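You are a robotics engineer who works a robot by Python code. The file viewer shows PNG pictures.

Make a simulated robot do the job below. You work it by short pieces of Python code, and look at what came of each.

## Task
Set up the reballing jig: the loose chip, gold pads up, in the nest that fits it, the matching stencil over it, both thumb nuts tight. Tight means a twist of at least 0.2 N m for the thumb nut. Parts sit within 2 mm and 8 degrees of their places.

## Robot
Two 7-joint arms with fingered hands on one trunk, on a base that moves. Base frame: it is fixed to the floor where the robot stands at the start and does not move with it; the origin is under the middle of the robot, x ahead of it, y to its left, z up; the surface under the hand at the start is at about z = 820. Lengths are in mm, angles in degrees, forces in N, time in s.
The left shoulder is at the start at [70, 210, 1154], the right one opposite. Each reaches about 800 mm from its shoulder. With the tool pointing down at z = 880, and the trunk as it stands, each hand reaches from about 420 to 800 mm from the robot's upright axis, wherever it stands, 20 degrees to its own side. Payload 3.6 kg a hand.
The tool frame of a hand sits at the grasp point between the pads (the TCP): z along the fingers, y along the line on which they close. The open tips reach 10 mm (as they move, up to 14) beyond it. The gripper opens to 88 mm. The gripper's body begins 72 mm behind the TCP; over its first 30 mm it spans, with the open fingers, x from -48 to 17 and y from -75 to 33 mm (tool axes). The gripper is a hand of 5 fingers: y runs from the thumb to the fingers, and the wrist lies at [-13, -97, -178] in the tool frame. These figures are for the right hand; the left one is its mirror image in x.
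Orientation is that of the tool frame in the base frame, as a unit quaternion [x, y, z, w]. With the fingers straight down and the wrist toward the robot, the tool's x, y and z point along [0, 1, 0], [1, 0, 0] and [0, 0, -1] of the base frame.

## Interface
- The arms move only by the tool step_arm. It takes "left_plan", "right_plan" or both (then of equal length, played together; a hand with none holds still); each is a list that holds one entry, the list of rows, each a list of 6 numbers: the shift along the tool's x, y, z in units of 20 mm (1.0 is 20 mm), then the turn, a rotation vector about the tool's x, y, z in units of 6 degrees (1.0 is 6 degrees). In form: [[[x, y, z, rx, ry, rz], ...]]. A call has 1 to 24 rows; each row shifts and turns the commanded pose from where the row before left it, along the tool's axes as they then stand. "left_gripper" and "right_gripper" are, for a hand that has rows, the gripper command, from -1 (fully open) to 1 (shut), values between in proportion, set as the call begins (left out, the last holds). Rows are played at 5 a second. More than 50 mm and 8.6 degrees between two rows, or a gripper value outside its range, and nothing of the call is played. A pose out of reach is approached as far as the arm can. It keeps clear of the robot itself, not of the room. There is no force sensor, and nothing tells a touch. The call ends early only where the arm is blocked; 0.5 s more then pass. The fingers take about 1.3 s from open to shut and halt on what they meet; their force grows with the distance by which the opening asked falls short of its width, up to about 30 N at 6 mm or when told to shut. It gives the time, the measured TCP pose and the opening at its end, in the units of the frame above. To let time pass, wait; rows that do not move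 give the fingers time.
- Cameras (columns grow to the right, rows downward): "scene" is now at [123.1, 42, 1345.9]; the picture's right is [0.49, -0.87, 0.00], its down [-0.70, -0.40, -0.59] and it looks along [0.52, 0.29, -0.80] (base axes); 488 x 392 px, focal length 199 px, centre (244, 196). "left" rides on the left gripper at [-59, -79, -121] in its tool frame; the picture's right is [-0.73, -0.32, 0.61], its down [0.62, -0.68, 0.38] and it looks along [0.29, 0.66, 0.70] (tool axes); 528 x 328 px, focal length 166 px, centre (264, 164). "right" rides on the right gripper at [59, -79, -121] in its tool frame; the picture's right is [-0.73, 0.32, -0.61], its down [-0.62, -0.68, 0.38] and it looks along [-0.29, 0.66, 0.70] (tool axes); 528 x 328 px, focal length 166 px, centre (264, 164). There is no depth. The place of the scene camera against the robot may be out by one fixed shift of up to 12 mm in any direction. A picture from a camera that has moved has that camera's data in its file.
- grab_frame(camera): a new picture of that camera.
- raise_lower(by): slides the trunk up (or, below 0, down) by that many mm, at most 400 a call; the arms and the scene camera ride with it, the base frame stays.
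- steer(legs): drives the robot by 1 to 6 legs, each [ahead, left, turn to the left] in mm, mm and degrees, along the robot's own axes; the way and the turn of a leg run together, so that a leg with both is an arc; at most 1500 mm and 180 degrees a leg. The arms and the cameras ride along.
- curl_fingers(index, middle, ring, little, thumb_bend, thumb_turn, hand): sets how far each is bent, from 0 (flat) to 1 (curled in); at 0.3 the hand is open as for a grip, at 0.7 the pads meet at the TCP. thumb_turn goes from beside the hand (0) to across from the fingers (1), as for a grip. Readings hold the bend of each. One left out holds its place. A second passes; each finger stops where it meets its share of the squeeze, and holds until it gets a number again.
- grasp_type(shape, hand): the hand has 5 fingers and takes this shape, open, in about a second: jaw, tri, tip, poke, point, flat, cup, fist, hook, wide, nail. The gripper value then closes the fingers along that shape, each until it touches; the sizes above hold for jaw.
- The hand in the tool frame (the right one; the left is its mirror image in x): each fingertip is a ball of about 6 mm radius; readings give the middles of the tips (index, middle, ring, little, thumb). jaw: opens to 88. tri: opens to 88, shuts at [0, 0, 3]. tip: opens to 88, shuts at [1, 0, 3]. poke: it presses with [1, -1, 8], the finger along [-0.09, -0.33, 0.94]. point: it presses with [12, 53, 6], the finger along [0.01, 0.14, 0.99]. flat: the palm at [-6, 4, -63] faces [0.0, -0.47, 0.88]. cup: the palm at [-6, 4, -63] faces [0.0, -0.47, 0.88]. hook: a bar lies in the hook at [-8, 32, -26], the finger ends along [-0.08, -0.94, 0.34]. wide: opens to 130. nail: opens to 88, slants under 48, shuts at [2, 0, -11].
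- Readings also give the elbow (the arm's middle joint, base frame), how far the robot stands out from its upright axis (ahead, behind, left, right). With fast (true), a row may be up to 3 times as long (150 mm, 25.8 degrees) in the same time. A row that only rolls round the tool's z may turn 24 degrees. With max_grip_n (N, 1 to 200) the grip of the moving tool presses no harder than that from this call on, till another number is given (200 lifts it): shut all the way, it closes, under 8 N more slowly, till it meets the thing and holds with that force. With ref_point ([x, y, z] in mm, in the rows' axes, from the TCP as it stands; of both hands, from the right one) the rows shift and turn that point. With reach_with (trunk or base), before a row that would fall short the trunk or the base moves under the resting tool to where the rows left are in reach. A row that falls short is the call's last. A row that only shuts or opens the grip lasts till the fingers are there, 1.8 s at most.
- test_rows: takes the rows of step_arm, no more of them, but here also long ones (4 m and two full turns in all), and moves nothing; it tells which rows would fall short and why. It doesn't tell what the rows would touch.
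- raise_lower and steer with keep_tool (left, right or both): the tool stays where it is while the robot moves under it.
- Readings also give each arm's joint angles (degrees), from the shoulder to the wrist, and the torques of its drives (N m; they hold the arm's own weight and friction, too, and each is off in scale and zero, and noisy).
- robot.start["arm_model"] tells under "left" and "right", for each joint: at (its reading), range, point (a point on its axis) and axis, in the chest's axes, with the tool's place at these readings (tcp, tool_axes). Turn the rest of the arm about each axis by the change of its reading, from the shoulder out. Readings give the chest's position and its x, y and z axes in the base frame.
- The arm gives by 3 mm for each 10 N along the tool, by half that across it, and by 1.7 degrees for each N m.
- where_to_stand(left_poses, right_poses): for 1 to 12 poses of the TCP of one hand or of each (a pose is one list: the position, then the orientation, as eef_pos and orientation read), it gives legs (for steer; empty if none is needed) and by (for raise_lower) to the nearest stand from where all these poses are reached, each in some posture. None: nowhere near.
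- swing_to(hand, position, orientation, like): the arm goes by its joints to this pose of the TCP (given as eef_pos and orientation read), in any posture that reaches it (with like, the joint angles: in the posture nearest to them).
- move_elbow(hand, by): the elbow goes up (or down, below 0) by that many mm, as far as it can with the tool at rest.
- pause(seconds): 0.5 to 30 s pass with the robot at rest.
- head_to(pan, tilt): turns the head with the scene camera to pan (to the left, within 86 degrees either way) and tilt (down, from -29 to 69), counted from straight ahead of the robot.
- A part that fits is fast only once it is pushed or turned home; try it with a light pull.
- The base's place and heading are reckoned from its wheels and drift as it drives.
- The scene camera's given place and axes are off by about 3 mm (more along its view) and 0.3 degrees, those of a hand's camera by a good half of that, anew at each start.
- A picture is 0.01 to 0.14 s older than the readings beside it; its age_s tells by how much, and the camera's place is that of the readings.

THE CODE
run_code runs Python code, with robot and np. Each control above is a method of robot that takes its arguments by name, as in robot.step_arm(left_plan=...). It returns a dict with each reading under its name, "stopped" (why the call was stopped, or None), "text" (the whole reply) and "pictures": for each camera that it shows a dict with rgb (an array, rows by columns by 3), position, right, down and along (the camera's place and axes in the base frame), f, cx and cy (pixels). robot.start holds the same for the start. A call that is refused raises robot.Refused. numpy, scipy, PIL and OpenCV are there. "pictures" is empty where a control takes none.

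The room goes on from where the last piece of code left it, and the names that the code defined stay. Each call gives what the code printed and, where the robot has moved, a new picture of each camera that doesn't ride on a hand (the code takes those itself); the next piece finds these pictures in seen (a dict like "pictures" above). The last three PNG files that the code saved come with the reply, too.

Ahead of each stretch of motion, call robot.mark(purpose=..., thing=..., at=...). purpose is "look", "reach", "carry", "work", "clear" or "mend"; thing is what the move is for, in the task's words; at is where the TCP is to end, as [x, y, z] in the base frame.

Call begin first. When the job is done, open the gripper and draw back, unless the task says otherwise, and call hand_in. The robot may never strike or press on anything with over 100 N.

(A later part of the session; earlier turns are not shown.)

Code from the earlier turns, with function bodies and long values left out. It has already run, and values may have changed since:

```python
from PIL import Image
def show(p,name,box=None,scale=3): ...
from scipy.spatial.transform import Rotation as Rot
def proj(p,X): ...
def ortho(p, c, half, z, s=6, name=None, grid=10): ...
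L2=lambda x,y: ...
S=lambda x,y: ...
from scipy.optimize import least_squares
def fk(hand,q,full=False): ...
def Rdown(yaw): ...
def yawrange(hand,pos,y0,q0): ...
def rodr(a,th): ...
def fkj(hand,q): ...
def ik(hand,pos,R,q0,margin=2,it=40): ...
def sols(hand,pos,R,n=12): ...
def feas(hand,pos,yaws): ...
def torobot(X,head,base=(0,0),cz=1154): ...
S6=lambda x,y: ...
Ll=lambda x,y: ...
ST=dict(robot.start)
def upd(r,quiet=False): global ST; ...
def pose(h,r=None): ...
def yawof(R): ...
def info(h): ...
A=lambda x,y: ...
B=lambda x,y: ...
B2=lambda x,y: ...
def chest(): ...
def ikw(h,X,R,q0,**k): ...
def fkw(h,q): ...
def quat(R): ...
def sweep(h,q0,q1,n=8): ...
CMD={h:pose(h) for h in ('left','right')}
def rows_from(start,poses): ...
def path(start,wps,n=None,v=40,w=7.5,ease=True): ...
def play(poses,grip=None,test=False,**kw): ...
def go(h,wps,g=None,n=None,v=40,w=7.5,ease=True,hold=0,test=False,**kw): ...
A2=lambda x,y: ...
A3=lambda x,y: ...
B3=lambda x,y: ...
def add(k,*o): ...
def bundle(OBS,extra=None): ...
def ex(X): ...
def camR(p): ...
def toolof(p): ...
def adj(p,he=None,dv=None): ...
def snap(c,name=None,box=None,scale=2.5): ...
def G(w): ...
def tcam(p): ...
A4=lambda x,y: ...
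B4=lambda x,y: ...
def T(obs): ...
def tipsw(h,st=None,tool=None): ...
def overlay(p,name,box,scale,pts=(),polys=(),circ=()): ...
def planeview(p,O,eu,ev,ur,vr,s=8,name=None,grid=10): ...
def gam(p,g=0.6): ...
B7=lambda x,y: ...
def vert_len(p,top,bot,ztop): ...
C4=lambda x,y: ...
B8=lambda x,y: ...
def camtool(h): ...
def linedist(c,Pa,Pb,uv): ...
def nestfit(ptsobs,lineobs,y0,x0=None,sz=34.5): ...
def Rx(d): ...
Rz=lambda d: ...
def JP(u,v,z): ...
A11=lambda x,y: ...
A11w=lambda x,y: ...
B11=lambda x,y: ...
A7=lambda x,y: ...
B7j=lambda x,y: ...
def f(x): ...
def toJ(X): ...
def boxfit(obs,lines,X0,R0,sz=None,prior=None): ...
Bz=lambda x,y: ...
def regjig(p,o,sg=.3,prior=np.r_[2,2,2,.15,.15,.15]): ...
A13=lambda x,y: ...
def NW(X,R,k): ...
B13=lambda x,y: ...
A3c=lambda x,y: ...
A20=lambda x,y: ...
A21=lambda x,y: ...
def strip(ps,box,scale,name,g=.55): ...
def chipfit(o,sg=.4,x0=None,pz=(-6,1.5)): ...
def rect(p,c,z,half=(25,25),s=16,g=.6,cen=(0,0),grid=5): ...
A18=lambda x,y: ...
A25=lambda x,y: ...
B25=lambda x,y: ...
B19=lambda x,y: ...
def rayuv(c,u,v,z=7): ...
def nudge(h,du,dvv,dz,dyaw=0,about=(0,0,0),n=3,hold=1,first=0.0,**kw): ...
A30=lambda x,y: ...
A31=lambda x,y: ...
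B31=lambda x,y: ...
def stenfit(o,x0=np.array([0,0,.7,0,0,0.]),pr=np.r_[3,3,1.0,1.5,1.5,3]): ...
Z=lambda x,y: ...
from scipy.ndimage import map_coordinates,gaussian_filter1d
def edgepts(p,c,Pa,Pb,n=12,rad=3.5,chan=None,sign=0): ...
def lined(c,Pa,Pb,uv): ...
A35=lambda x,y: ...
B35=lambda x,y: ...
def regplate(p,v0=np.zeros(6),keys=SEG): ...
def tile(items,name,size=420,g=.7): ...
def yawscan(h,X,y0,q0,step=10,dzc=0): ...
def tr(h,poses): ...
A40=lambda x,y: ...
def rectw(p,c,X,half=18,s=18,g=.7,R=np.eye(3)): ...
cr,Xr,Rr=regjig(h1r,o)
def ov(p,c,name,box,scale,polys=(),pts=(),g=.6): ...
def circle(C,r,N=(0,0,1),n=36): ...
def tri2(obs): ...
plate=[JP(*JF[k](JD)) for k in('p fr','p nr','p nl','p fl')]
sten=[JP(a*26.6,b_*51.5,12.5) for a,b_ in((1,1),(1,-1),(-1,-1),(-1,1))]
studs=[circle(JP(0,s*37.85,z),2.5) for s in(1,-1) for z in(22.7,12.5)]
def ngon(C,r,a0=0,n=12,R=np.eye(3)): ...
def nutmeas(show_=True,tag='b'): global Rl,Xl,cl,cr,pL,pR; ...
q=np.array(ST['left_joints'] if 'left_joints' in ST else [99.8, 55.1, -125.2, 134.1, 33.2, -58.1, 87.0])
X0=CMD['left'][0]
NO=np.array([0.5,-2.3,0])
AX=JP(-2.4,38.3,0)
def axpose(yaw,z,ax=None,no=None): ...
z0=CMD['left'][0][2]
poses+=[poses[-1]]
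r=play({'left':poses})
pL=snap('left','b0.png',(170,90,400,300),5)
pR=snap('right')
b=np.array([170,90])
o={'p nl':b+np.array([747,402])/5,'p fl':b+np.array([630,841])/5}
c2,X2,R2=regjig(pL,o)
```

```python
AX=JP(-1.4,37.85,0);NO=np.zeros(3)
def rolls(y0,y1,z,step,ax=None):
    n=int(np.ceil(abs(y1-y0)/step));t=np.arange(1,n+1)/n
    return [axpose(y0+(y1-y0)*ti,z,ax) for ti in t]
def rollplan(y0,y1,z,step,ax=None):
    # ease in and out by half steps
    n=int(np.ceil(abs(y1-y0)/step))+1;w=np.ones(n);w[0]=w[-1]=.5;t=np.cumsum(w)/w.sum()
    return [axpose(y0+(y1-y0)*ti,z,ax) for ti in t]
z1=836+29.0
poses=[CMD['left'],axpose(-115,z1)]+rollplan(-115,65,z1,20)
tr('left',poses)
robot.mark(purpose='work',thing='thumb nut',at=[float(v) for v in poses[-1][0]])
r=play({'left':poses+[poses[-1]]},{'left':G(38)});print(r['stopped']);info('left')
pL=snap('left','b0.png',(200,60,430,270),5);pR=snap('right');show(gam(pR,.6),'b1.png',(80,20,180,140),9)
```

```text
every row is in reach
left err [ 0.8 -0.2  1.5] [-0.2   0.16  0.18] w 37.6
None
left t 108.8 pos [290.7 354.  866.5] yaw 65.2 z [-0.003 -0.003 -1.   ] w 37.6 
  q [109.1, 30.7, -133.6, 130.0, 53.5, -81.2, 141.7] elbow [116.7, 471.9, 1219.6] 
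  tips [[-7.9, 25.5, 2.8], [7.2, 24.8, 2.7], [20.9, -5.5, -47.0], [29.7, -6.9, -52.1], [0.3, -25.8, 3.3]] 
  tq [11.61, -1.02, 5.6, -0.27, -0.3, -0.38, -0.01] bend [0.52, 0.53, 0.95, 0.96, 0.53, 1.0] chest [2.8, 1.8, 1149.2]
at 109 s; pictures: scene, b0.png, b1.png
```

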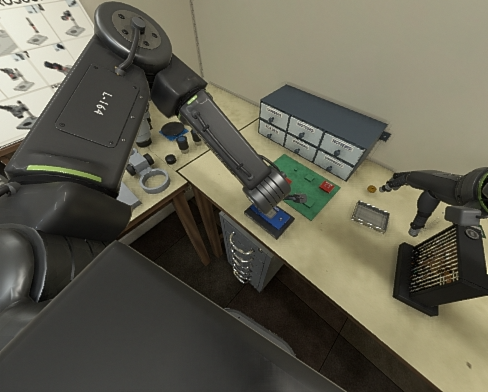

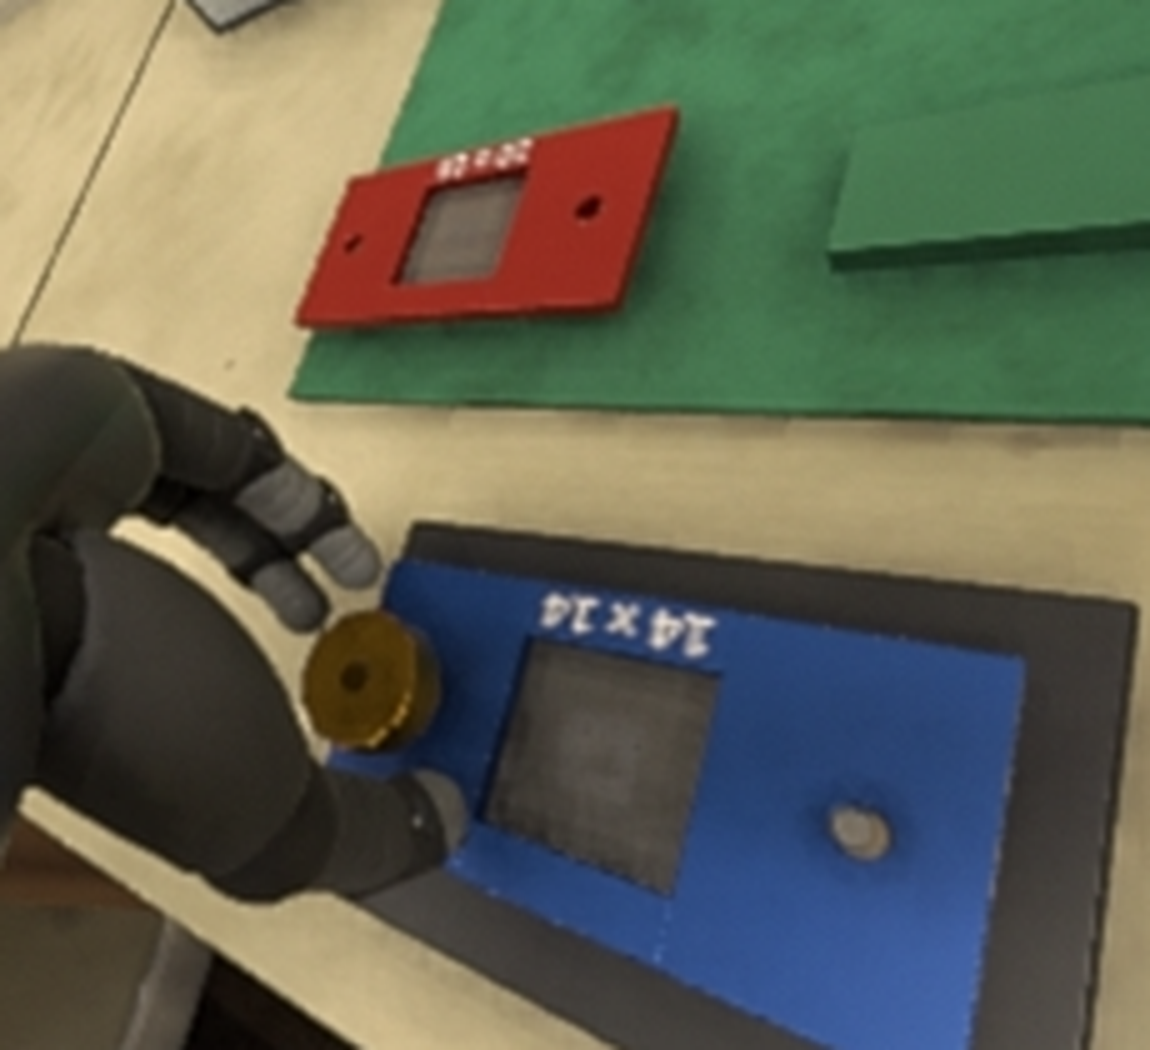

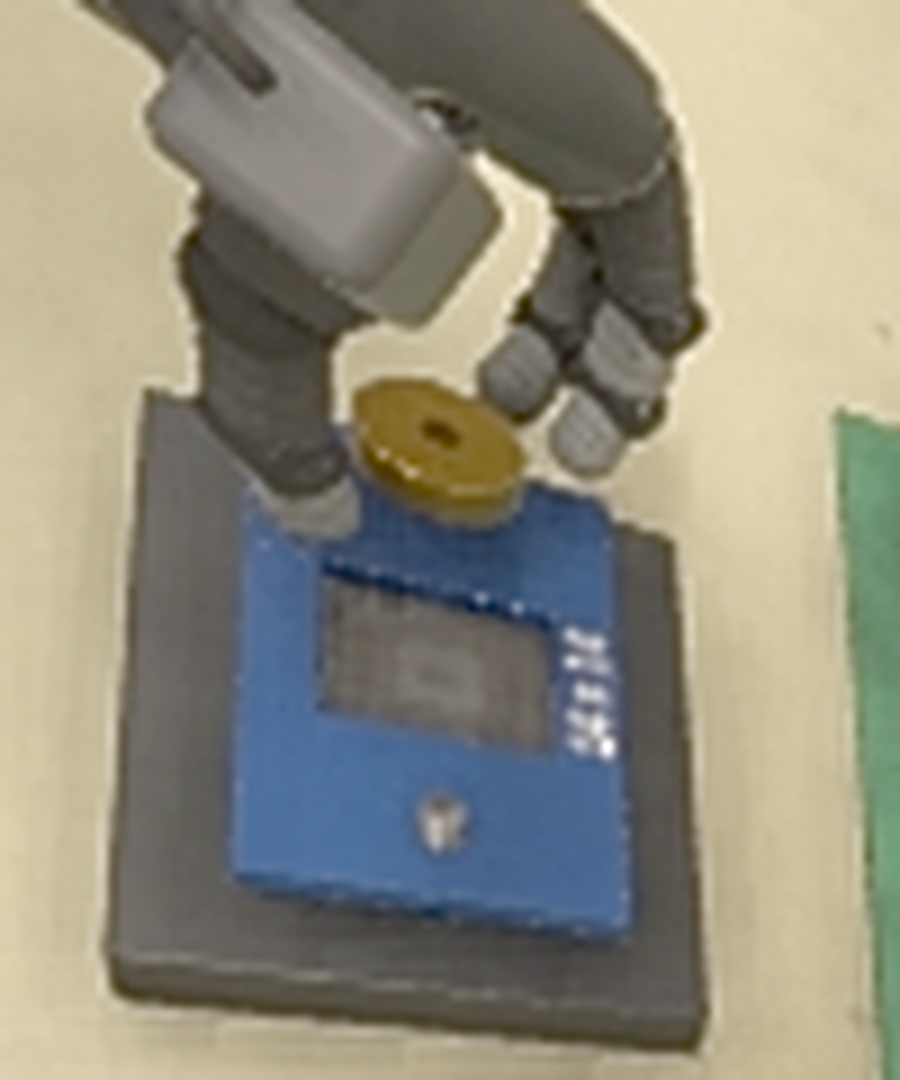

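```python
SEG65={'far':((41.13,-57,0),(41.13,55,0)),'right':((37,-61.04,0),(-37,-61.04,0)),'near':((-41.13,-57,0),(-41.13,-5,0)),'left':((40,61.04,0),(30,61.04,0))}
def regseg(p,S,ref=None,v0=np.zeros(6)):
    v=v0
    for it in range(3):
        c=adj(p,None,v);E={k:edgepts(p,c,JP(*S[k][0]),JP(*S[k][1]),n=8,rad=4 if it==0 else 2.5) for k in S}
        def f(v):
            c=adj(p,None,v)
            return np.r_[np.concatenate([(lined(c,JP(*S[k][0]),JP(*S[k][1]),E[k])-(0 if ref is None else ref[k]))/.3 for k in S]),v/np.r_[2,2,2,.15,.15,.15]]
        s=least_squares(f,v,loss='soft_l1');v=s.x
    print('dv',v.round(2),'rms',np.sqrt(np.mean(s.fun[:-6]**2)).round(2))
    return adj(p,None,v),p['tool'][0]+v[:3],Rot.from_rotvec(np.radians(v[3:])).as_matrix()@p['tool'][1]
def holecen(p,uv,rad=3.2):
    g=p['rgb'].astype(float)[...,0]
    for it in range(4):
        yy,xx=np.mgrid[int(uv[1])-7:int(uv[1])+8,int(uv[0])-7:int(uv[0])+8]
        d=np.hypot(xx+.5-uv[0],yy+.5-uv[1]);G_=g[yy,xx];bg=np.median(G_[(d>rad)&(d<rad+2)])
        w=np.clip(bg*.9-G_,0,None)*(d<rad+.5);uv=np.array([(w*(xx+.5)).sum(),(w*(yy+.5)).sum()])/w.sum()
    return uv
def nutz(p,c,v=37.85,z0=30):
    uv=holecen(p,proj(c,JP(0,v,z0)));zs=np.arange(15,40,.05)
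    d=np.array([np.linalg.norm(proj(c,JP(0,v,z))-uv) for z in zs]);i=d.argmin();return round(zs[i],2),round(d[i],2)
c3,X3,R3=regseg(pL,SEG65);print(toJ(X3),nutz(pL,c3))
zt=nutz(pL,c3)[0];print('tool',R3.T@(JP(0,37.85,zt)-X3))
ov(pL,c3,'b0.png',(240,150,440,310),6,[plate,sten]+studs+[circle(JP(0,37.85,zt),r_) for r_ in(11.8,3.2)],g=.7)
H65=[(pL,pR,c3,zt)]
```

```text
dv [-0.44  1.31 -1.79  0.17  0.01  0.04] rms 0.5
[ 1.47861333 39.51343445 28.2098329 ] (np.float64(31.0), np.float64(0.28))
tool [-7.74605974e-04 -2.23195279e+00 -2.78509068e+00]
at 109 s; pictures: b0.png
```

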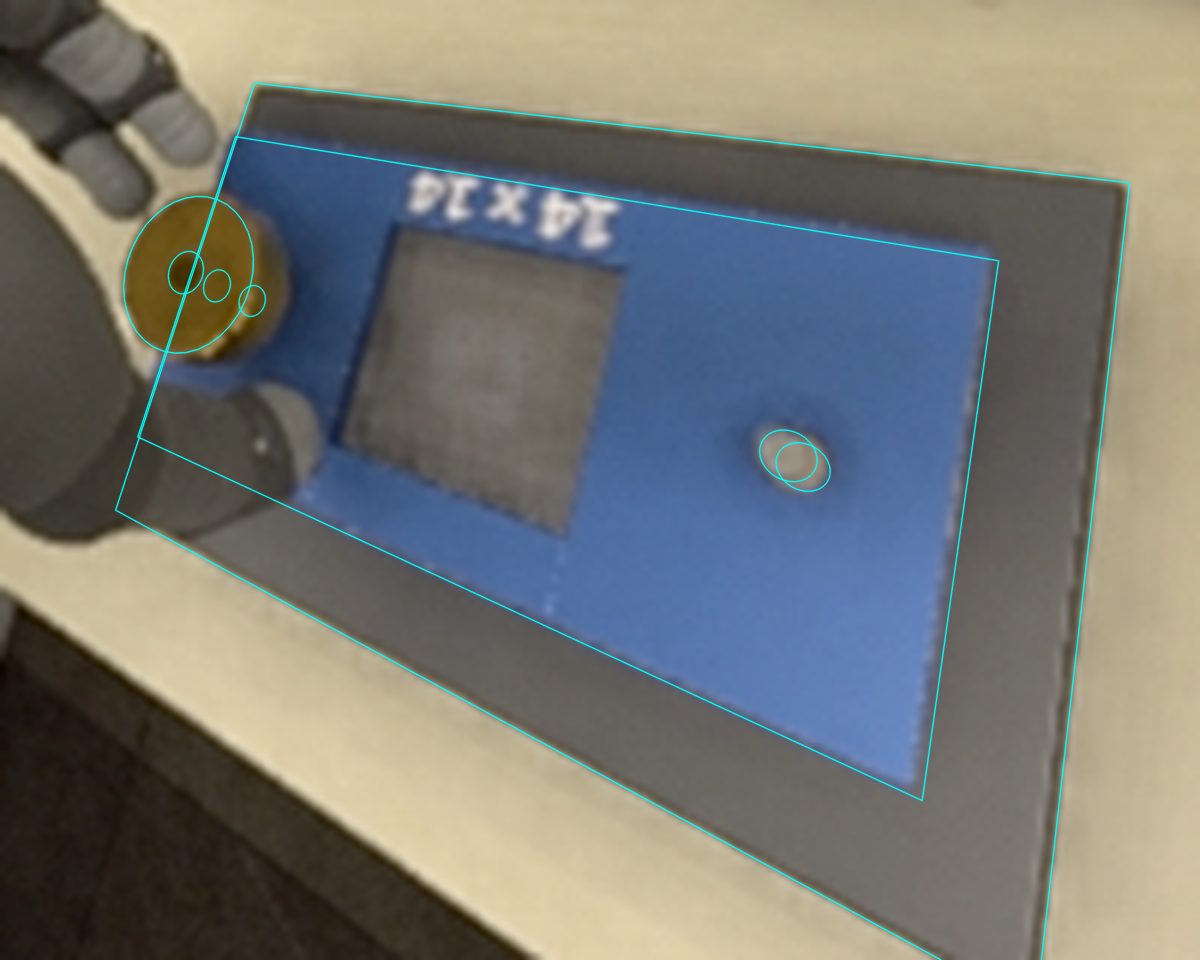

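```python
def stroke(h,y0,y1,z,grip=12,step=15,ax=None):
    p,R=CMD[h]
    play({h:[(p,R)]},{h:1},max_grip_n=grip)
    t0=np.array(ST[h+'_fingertips'])[[0,1,4]]
    poses=rollplan(y0,y1,z,step,ax)
    r=play({h:poses});print(r['stopped']);print('tips0',t0.tolist());info(h)
robot.mark(purpose='work',thing='thumb nut',at=[float(v) for v in axpose(-115,z1)[0]])
stroke('left',65,-115,z1)
pL=snap('left');pR=snap('right')
a=ov(pL,adj(pL),None,(240,150,340,270),7,g=.8);b_=ov(pR,cr,None,(85,30,165,126),840/96)
Image.fromarray(np.concatenate([a,b_],1)).save('b0.png')
```

```text
left err [ 1.5 -0.7  0.2] [-0.17  0.27  0.18] w 18.9
left err [ 1.2  0.1 -0.6] [-0.14 -0.09  0.18] w 18.9
None
tips0 [[-7.7, 14.4, 2.9], [7.1, 14.8, 2.9], [-0.5, -16.2, 2.2]]
left t 115.0 pos [291.1 354.3 864.4] yaw -114.8 z [ 0.002 -0.002 -1.   ] w 18.9 
  q [93.2, 41.8, -113.2, 92.6, 129.6, -76.0, -107.1] elbow [72.5, 500.3, 1150.5] 
  tips [[-6.8, 13.5, 2.8], [8.2, 14.3, 2.9], [21.3, -3.9, -55.1], [31.1, -5.1, -59.1], [0.5, -15.0, 2.2]] 
  tq [14.37, -0.49, 7.79, 0.23, 0.72, 0.03, 0.0] bend [0.63, 0.62, 1.0, 1.0, 0.61, 1.0] chest [3.4, 2.8, 1145.8]
at 115 s; pictures: scene, b0.png
```

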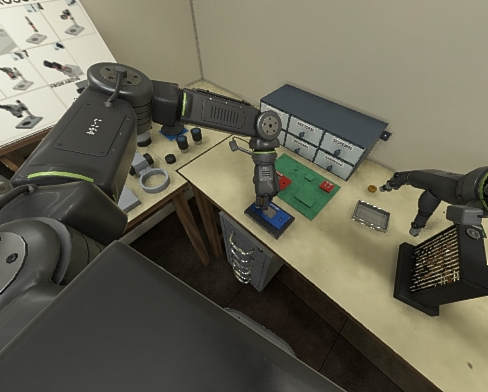

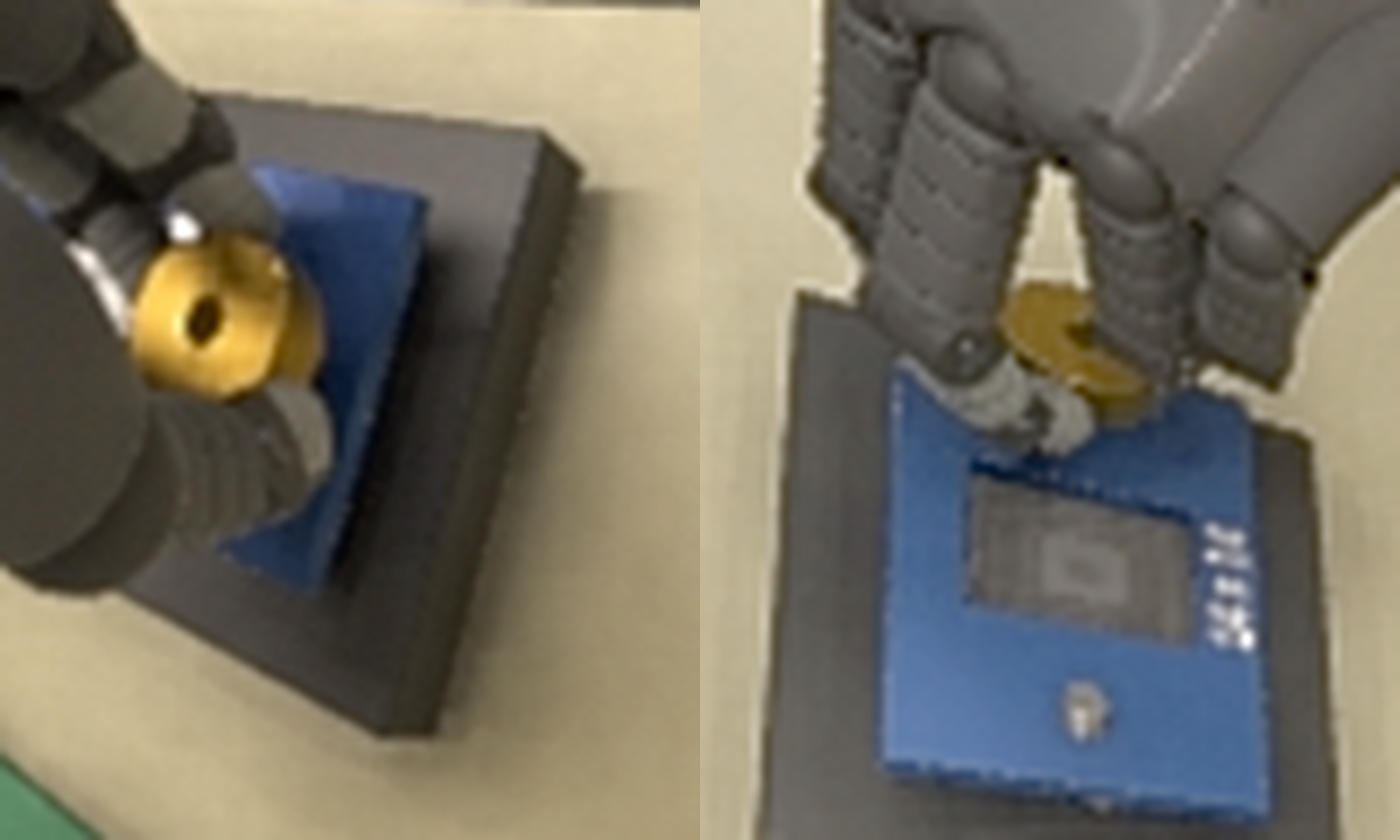

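```python
def back(h,y0,y1,z,w=36,step=21,ax=None):
    poses=[axpose(y0,z,ax),axpose(y0,z,ax)]+rollplan(y0,y1,z,step,ax)
    r=play({h:poses},{h:G(w)});print(r['stopped']);info(h)
def meas65():
    global pL,pR
    pL=snap('left');pR=snap('right')
    c3,X3,R3=regseg(pL,SEG65);zt,dd=nutz(pL,c3,z0=H65[-1][3]-1);print('tcp',toJ(X3).round(2),'nut top',zt,dd,'tool',(R3.T@(JP(0,37.85,zt)-X3)).round(1))
    H65.append((pL,pR,c3,zt))
    ims=[ov(p,c,None,(250,170,300,220),9,[circle(JP(0,37.85,z),3.2)],g=.7) for p,_,c,z in H65[-4:]]
    ims2=[ov(q,cr,None,(105,45,150,90),10) for _,q,c,z in H65[-4:]]
    Image.fromarray(np.concatenate([np.concatenate(ims,1),np.concatenate(ims2,1)],0)).save('b0.png')
z1=836+28.0
back('left',-115,65,z1)
meas65()
```

```text
left err [ 1.5 -0.1  0.6] [-0.16 -0.2   0.04] w 35.7
None
left t 119.1 pos [291.4 354.1 864.6] yaw 65.0 z [ 0.003 -0.003 -1.   ] w 35.7 
  q [108.8, 30.7, -134.0, 130.0, 52.8, -81.0, 142.0] elbow [114.1, 472.1, 1220.7] 
  tips [[-7.4, 23.7, 3.3], [6.7, 23.8, 2.9], [20.7, -6.3, -46.5], [30.4, -7.0, -51.6], [-0.3, -24.6, 1.7]] 
  tq [12.43, -0.84, 5.72, -0.17, -0.37, -0.33, 0.05] bend [0.54, 0.54, 0.95, 0.96, 0.54, 1.0] chest [2.6, 1.3, 1151.1]
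dv [ 0.57  0.81 -1.07  0.04 -0.01  0.04] rms 0.49
tcp [ 1.35 40.26 27.83] nut top 30.55 0.13 tool [-0.6 -2.7 -2.7]
at 119 s; pictures: scene, b0.png
```

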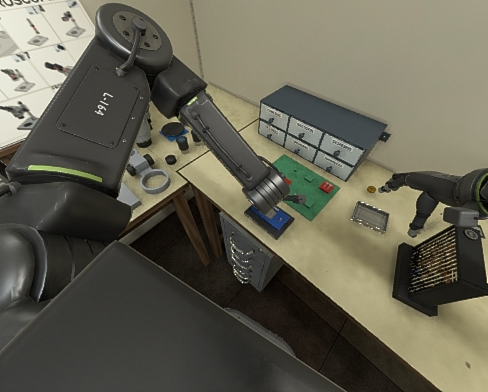

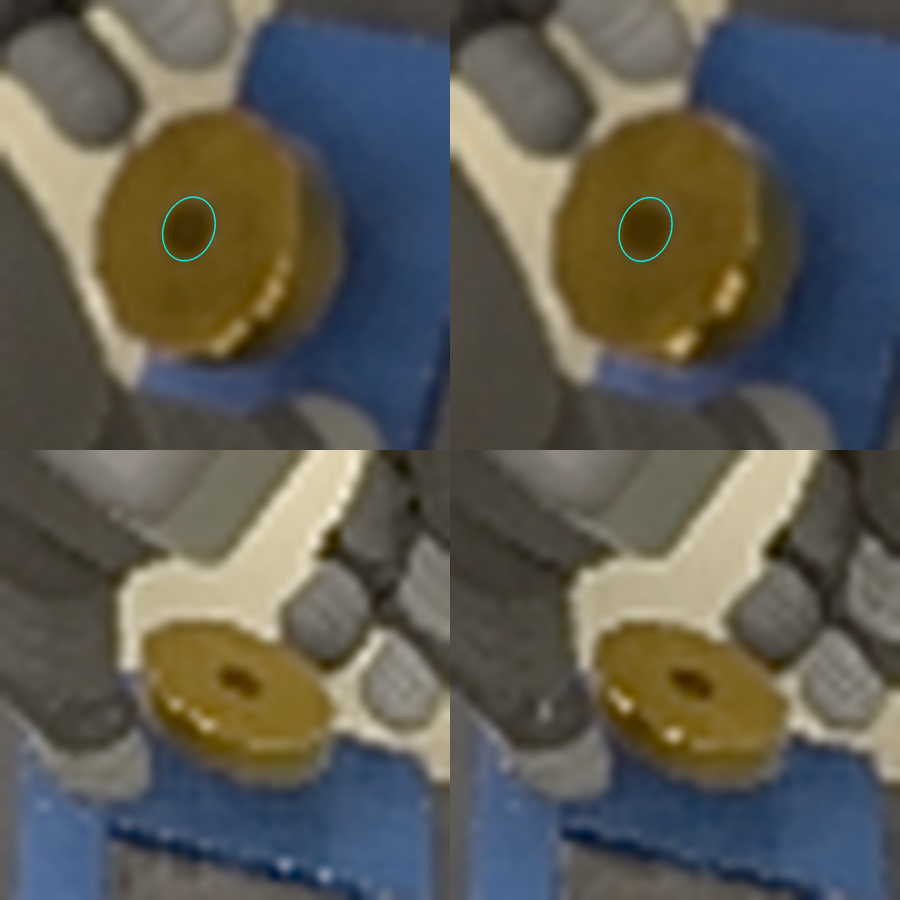

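```python
def yawsteps(y0,y1,fast,slow,zone=(-58,-8)):
    ys=np.linspace(y0,y1,400);w=np.where((ys>zone[0])&(ys<zone[1]),1/slow,1/fast)
    w=gaussian_filter1d(w,12,mode='nearest');s=np.r_[0,np.cumsum((w[1:]+w[:-1])/2*np.abs(np.diff(ys)))]
    n=int(np.ceil(s[-1]))+1;k=np.ones(n);k[0]=k[-1]=.5;t=np.cumsum(k)/k.sum()
    return np.interp(t*s[-1],s,ys)
def stroke2(h,y1,grip=10,fast=23,slow=14,ax=None,zone=(-58,-8)):
    p,R=CMD[h];y0=yawof(R)
    poses=[(p,R)]+[(p,Rdown(y)) for y in yawsteps(y0,y1,fast,slow,zone)]
    r=play({h:poses},{h:1},max_grip_n=grip)
    print(' stop',r['stopped'],'t',r['time'],'tq',r[h+'_joint torques'],'tips',np.array(r[h+'_fingertips'])[[0,1,4]].tolist())
    return r
def back2(h,y1,z,w=35,fast=23.5,slow=18,ax=None,zone=(-58,-8)):
    p,R=CMD[h];y0=yawof(R)
    poses=[(p,R),axpose(y0,z,ax)]+[axpose(y,z,ax) for y in yawsteps(y0,y1,fast,slow,zone)]
    r=play({h:poses},{h:G(w)});print(' stop',r['stopped'],'t',r['time'])
    return r
print(yawof(CMD['left'][1]),yawsteps(65,-122,23,14).round(0))
TURN=132+180
r=stroke2('left',-122);TURN+=187
z1-=0.5;back2('left',80,z1)
pL=snap('left');pR=snap('right')
c3,X3,R3=regseg(pL,SEG65);zt,dd=nutz(pL,c3,z0=30);print(toJ(X3),zt,dd)
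ov(pL,c3,'b0.png',(240,150,440,328),6,[plate,sten]+studs+[circle(JP(0,37.85,zt),r_) for r_ in(11.8,3.2)],g=.7);
```

```text
65.0 [  54.   32.   10.  -10.  -24.  -37.  -50.  -67.  -89. -111. -122.]
left err [-0.2  0.6  1.3] [0.14 0.08 0.06] w 19.2
 stop None t 123.1 tq [15.54, -0.57, 7.66, -0.32, 0.57, -0.32, 0.03] tips [[-7.0, 13.4, 3.0], [8.0, 15.5, 3.1], [-0.6, -15.7, 2.0]]
left err [1.9 1.1 0.4] [ 0.11 -0.01 -0.1 ] w 34.8
 stop None t 127.9
dv [-0.23  0.87 -1.21  0.39 -0.01  0.09] rms 1.2
[ 1.98399065 40.32412595 26.5823178 ] 29.95 0.61
at 128 s; pictures: scene, b0.png
```

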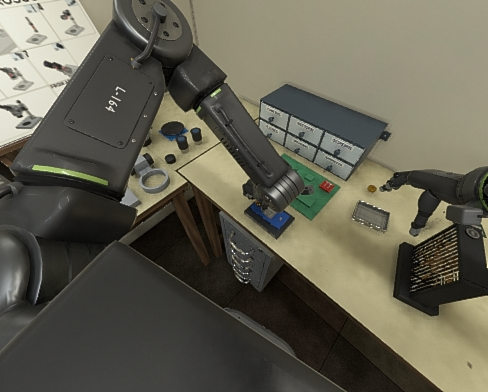

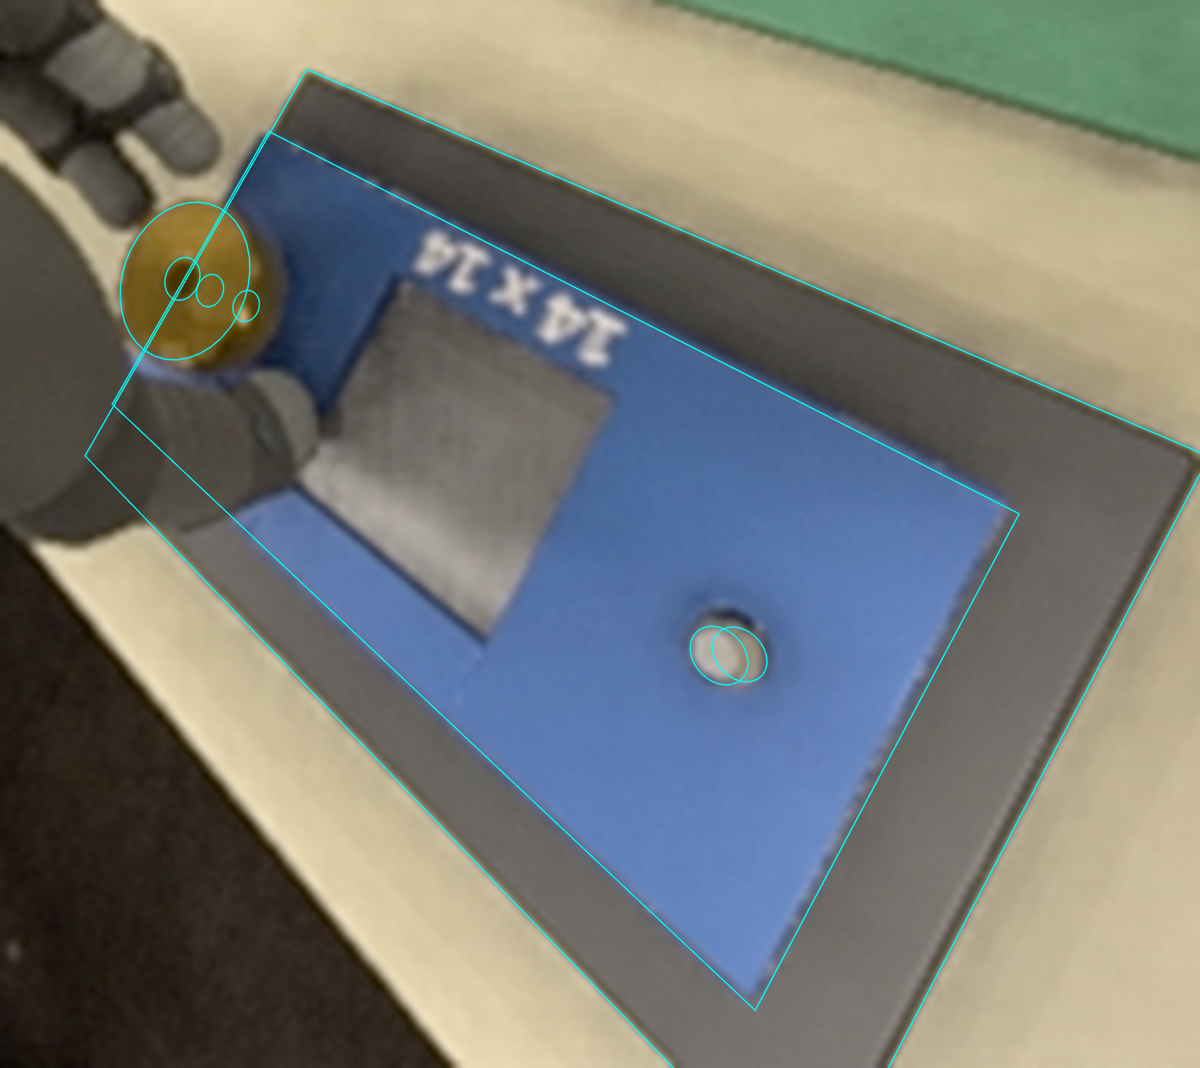

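```python
SEG80={'far':((41.13,-55,0),(41.13,55,0)),'right':((35,-61.04,0),(-5,-61.04,0)),'near':((-41.13,-30,0),(-41.13,10,0)),'left':((40,61.04,0),(33,61.04,0))}
H80=[]
def meas80(new=True):
    global pL,pR
    if new: pL=snap('left');pR=snap('right')
    c3,X3,R3=regseg(pL,SEG80);zt,dd=nutz(pL,c3,z0=(H80[-1][3]-.5) if H80 else 30);print('TURN',TURN,'tcp',toJ(X3).round(2),'nut top',zt,dd,'tool',(R3.T@(JP(0,37.85,zt)-X3)).round(1))
    H80.append((pL,pR,c3,zt,TURN))
    ims=[ov(p,c,None,(250,170,300,220),9,[circle(JP(0,37.85,z),3.2)],g=.7) for p,_,c,z,_t in H80[-4:]]
    ims2=[ov(q,cr,None,(80,40,170,130),5) for _,q,c,z,_t in H80[-4:]]
    Image.fromarray(np.concatenate([np.concatenate(ims,1),np.concatenate(ims2,1)],0)).save('b0.png')
    return zt
meas80(False)
for i in range(3):
    r=stroke2('left',-122);TURN+=202
    if r['stopped'] or abs(r['left_joint torques'][6])>0.12: print('resistance');break
    z1-=0.5;back2('left',80,z1);zp=H80[-1][3];zt=meas80()
    if zp-zt<0.1: print('no progress');break
```

```text
dv [-0.21  1.   -1.21  0.2  -0.04  0.04] rms 0.31
TURN 499 tcp [ 2.04 40.43 26.59] nut top 30.1 0.52 tool [ 0.7 -3.2 -3.5]
left err [ 1.1 -0.4  0. ] [ 0.13 -0.39 -0.16] w 17.3
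 stop None t 131.9 tq [14.65, 1.08, 4.86, -1.52, -0.51, -0.75, 0.07] tips [[-7.8, 13.5, 2.9], [7.0, 15.2, 2.3], [1.7, -16.5, 1.9]]
left err [ 0.6 -0.1  0.9] [-0.12 -0.1   0.02] w 34.9
 stop None t 136.2
dv [ 0.89  1.76 -1.3   0.11 -0.03  0.02] rms 0.2
TURN 701 tcp [-0.16 39.97 26.21] nut top 29.45 0.43 tool [-1.1 -1.8 -3.2]
left err [ 0.5  0.9 -1.4] [ 0.    0.   -0.05] w 17.9
 stop None t 140.2 tq [14.18, 0.38, 5.44, -0.01, 0.11, -0.87, 0.07] tips [[-6.7, 14.5, 3.4], [7.3, 15.2, 3.5], [0.0, -16.1, 2.2]]
left err [-1.2  0.1  0.1] [-0.02 -0.23 -0.33] w 35.9
 stop None t 144.6
dv [-0.11  1.25 -0.56  0.18 -0.03 -0.02] rms 0.26
TURN 903 tcp [ 0.22 40.81 25.37] nut top 29.05 0.35 tool [-1.2 -2.7 -3.7]
left err [1.9 0.8 0. ] [-0.08  0.14 -0.3 ] w 18.5
 stop None t 148.4 tq [15.25, 1.04, 5.75, -0.47, -0.07, -1.05, 0.13] tips [[-8.0, 15.5, 2.2], [7.7, 13.6, 2.8], [0.8, -16.0, 2.2]]
resistance
at 148 s; pictures: scene, b0.png
```

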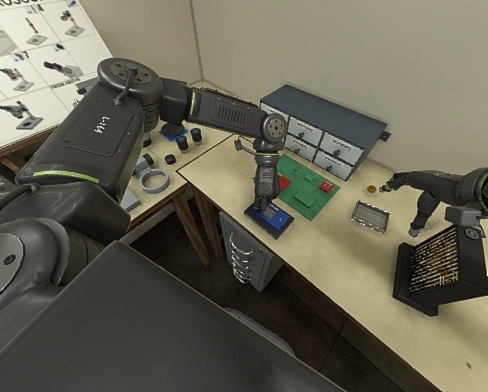

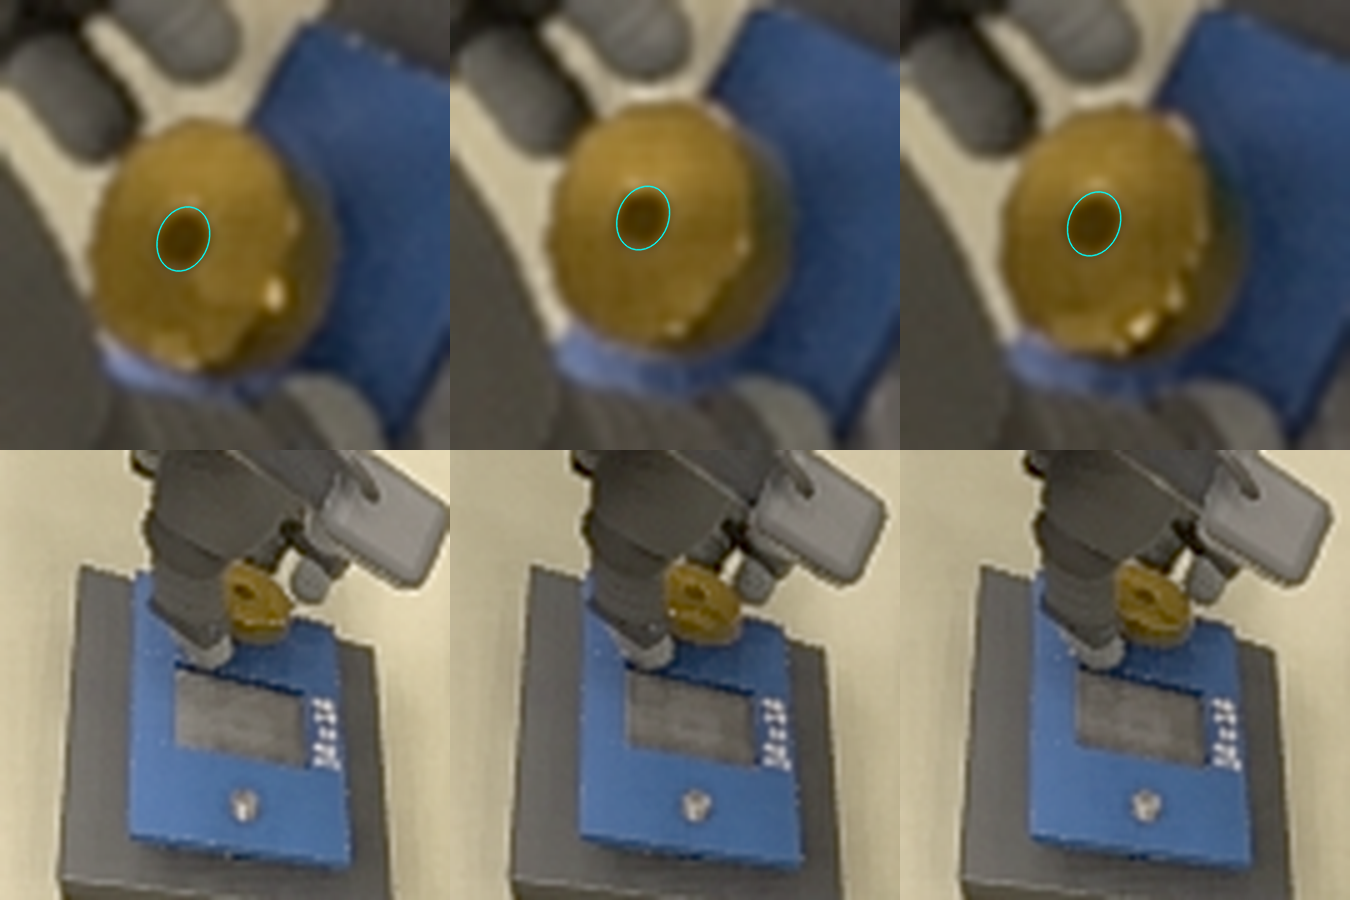

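```python
z1-=0.2;back2('left',80,z1);zt=meas80()
print([(h[4],h[3]) for h in H80])
```

```text
left err [ 0.   0.1 -0.3] [-0.13 -0.22 -0.21] w 34.7
 stop None t 152.6
dv [-0.4  -1.33 -1.25  0.1  -0.02 -0.3 ] rms 0.27
TURN 1105 tcp [-0.27 39.42 24.57] nut top 28.35 0.73 tool [-1.  -1.3 -3.8]
[(499, np.float64(30.1)), (701, np.float64(29.45)), (903, np.float64(29.05)), (1105, np.float64(28.35))]
at 153 s; pictures: scene, b0.png
```

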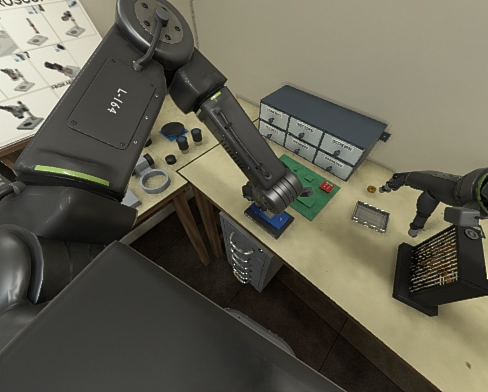

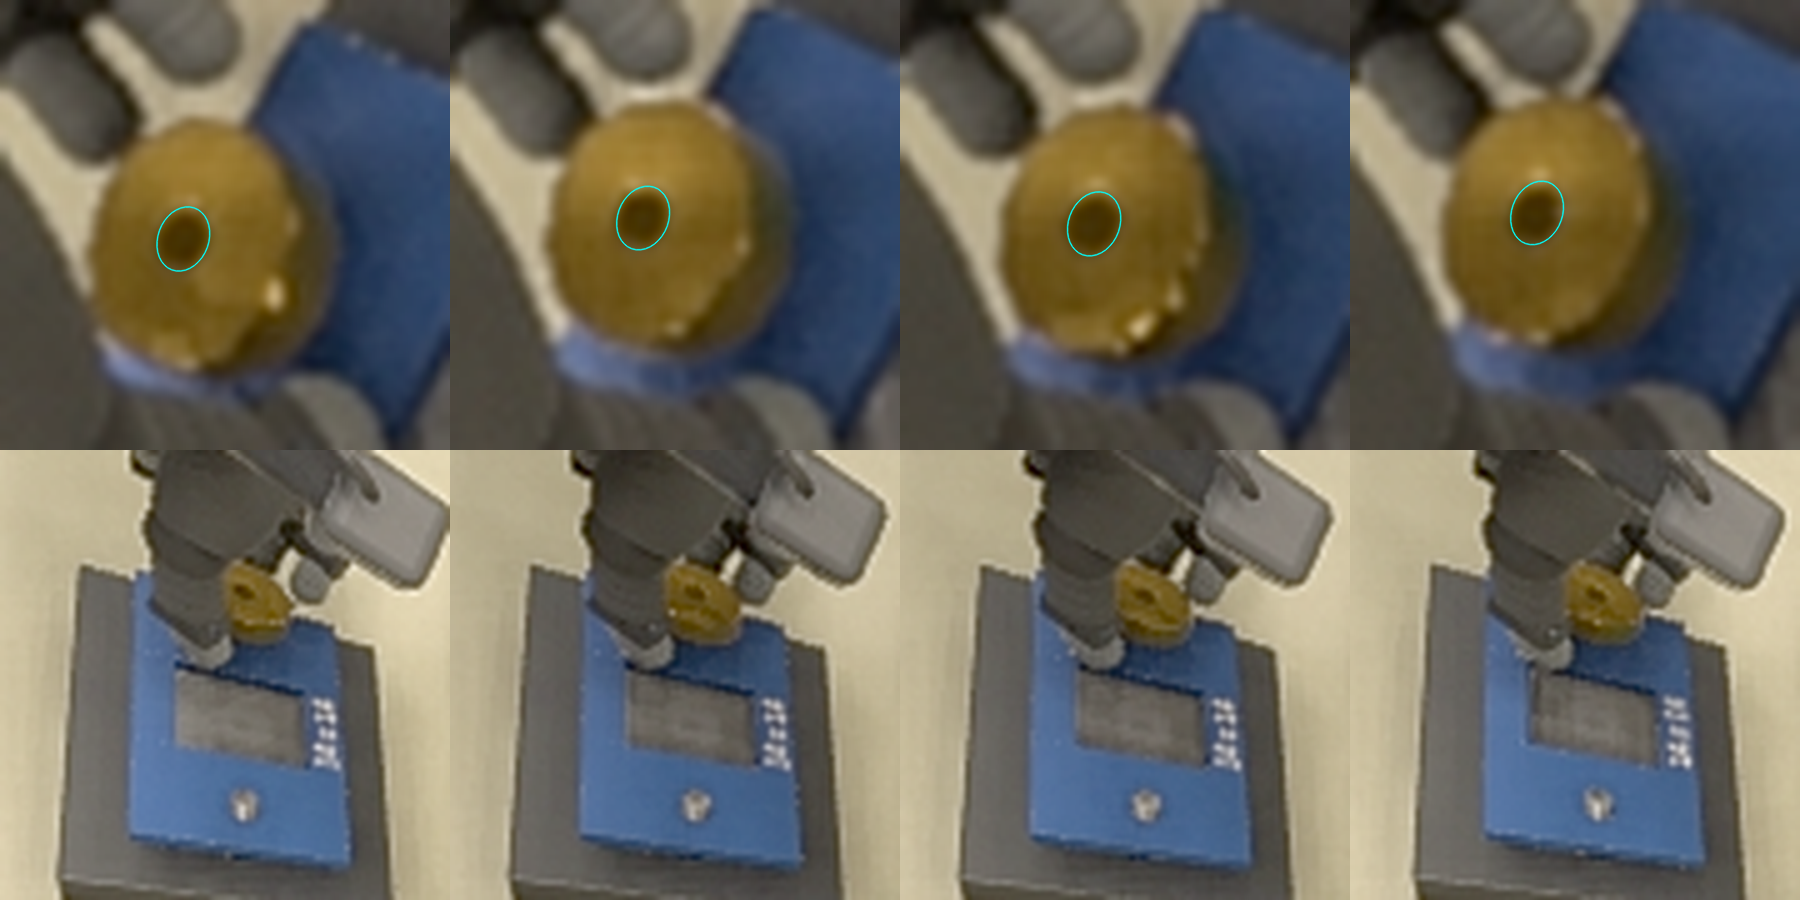

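```python
A=[ov(h[1],cr,None,(85,55,170,135),10,[plate,sten]) for h in (H80[-2],H80[-1])]
Image.fromarray(np.concatenate(A,1)).save('b0.png')
A=[ov(h[0],h[2],None,(255,155,425,328),5,[plate,sten]+studs,g=.7) for h in (H80[-2],H80[-1])]
Image.fromarray(np.concatenate(A,1)).save('b1.png')
```

```text
at 153 s; pictures: b0.png, b1.png
```

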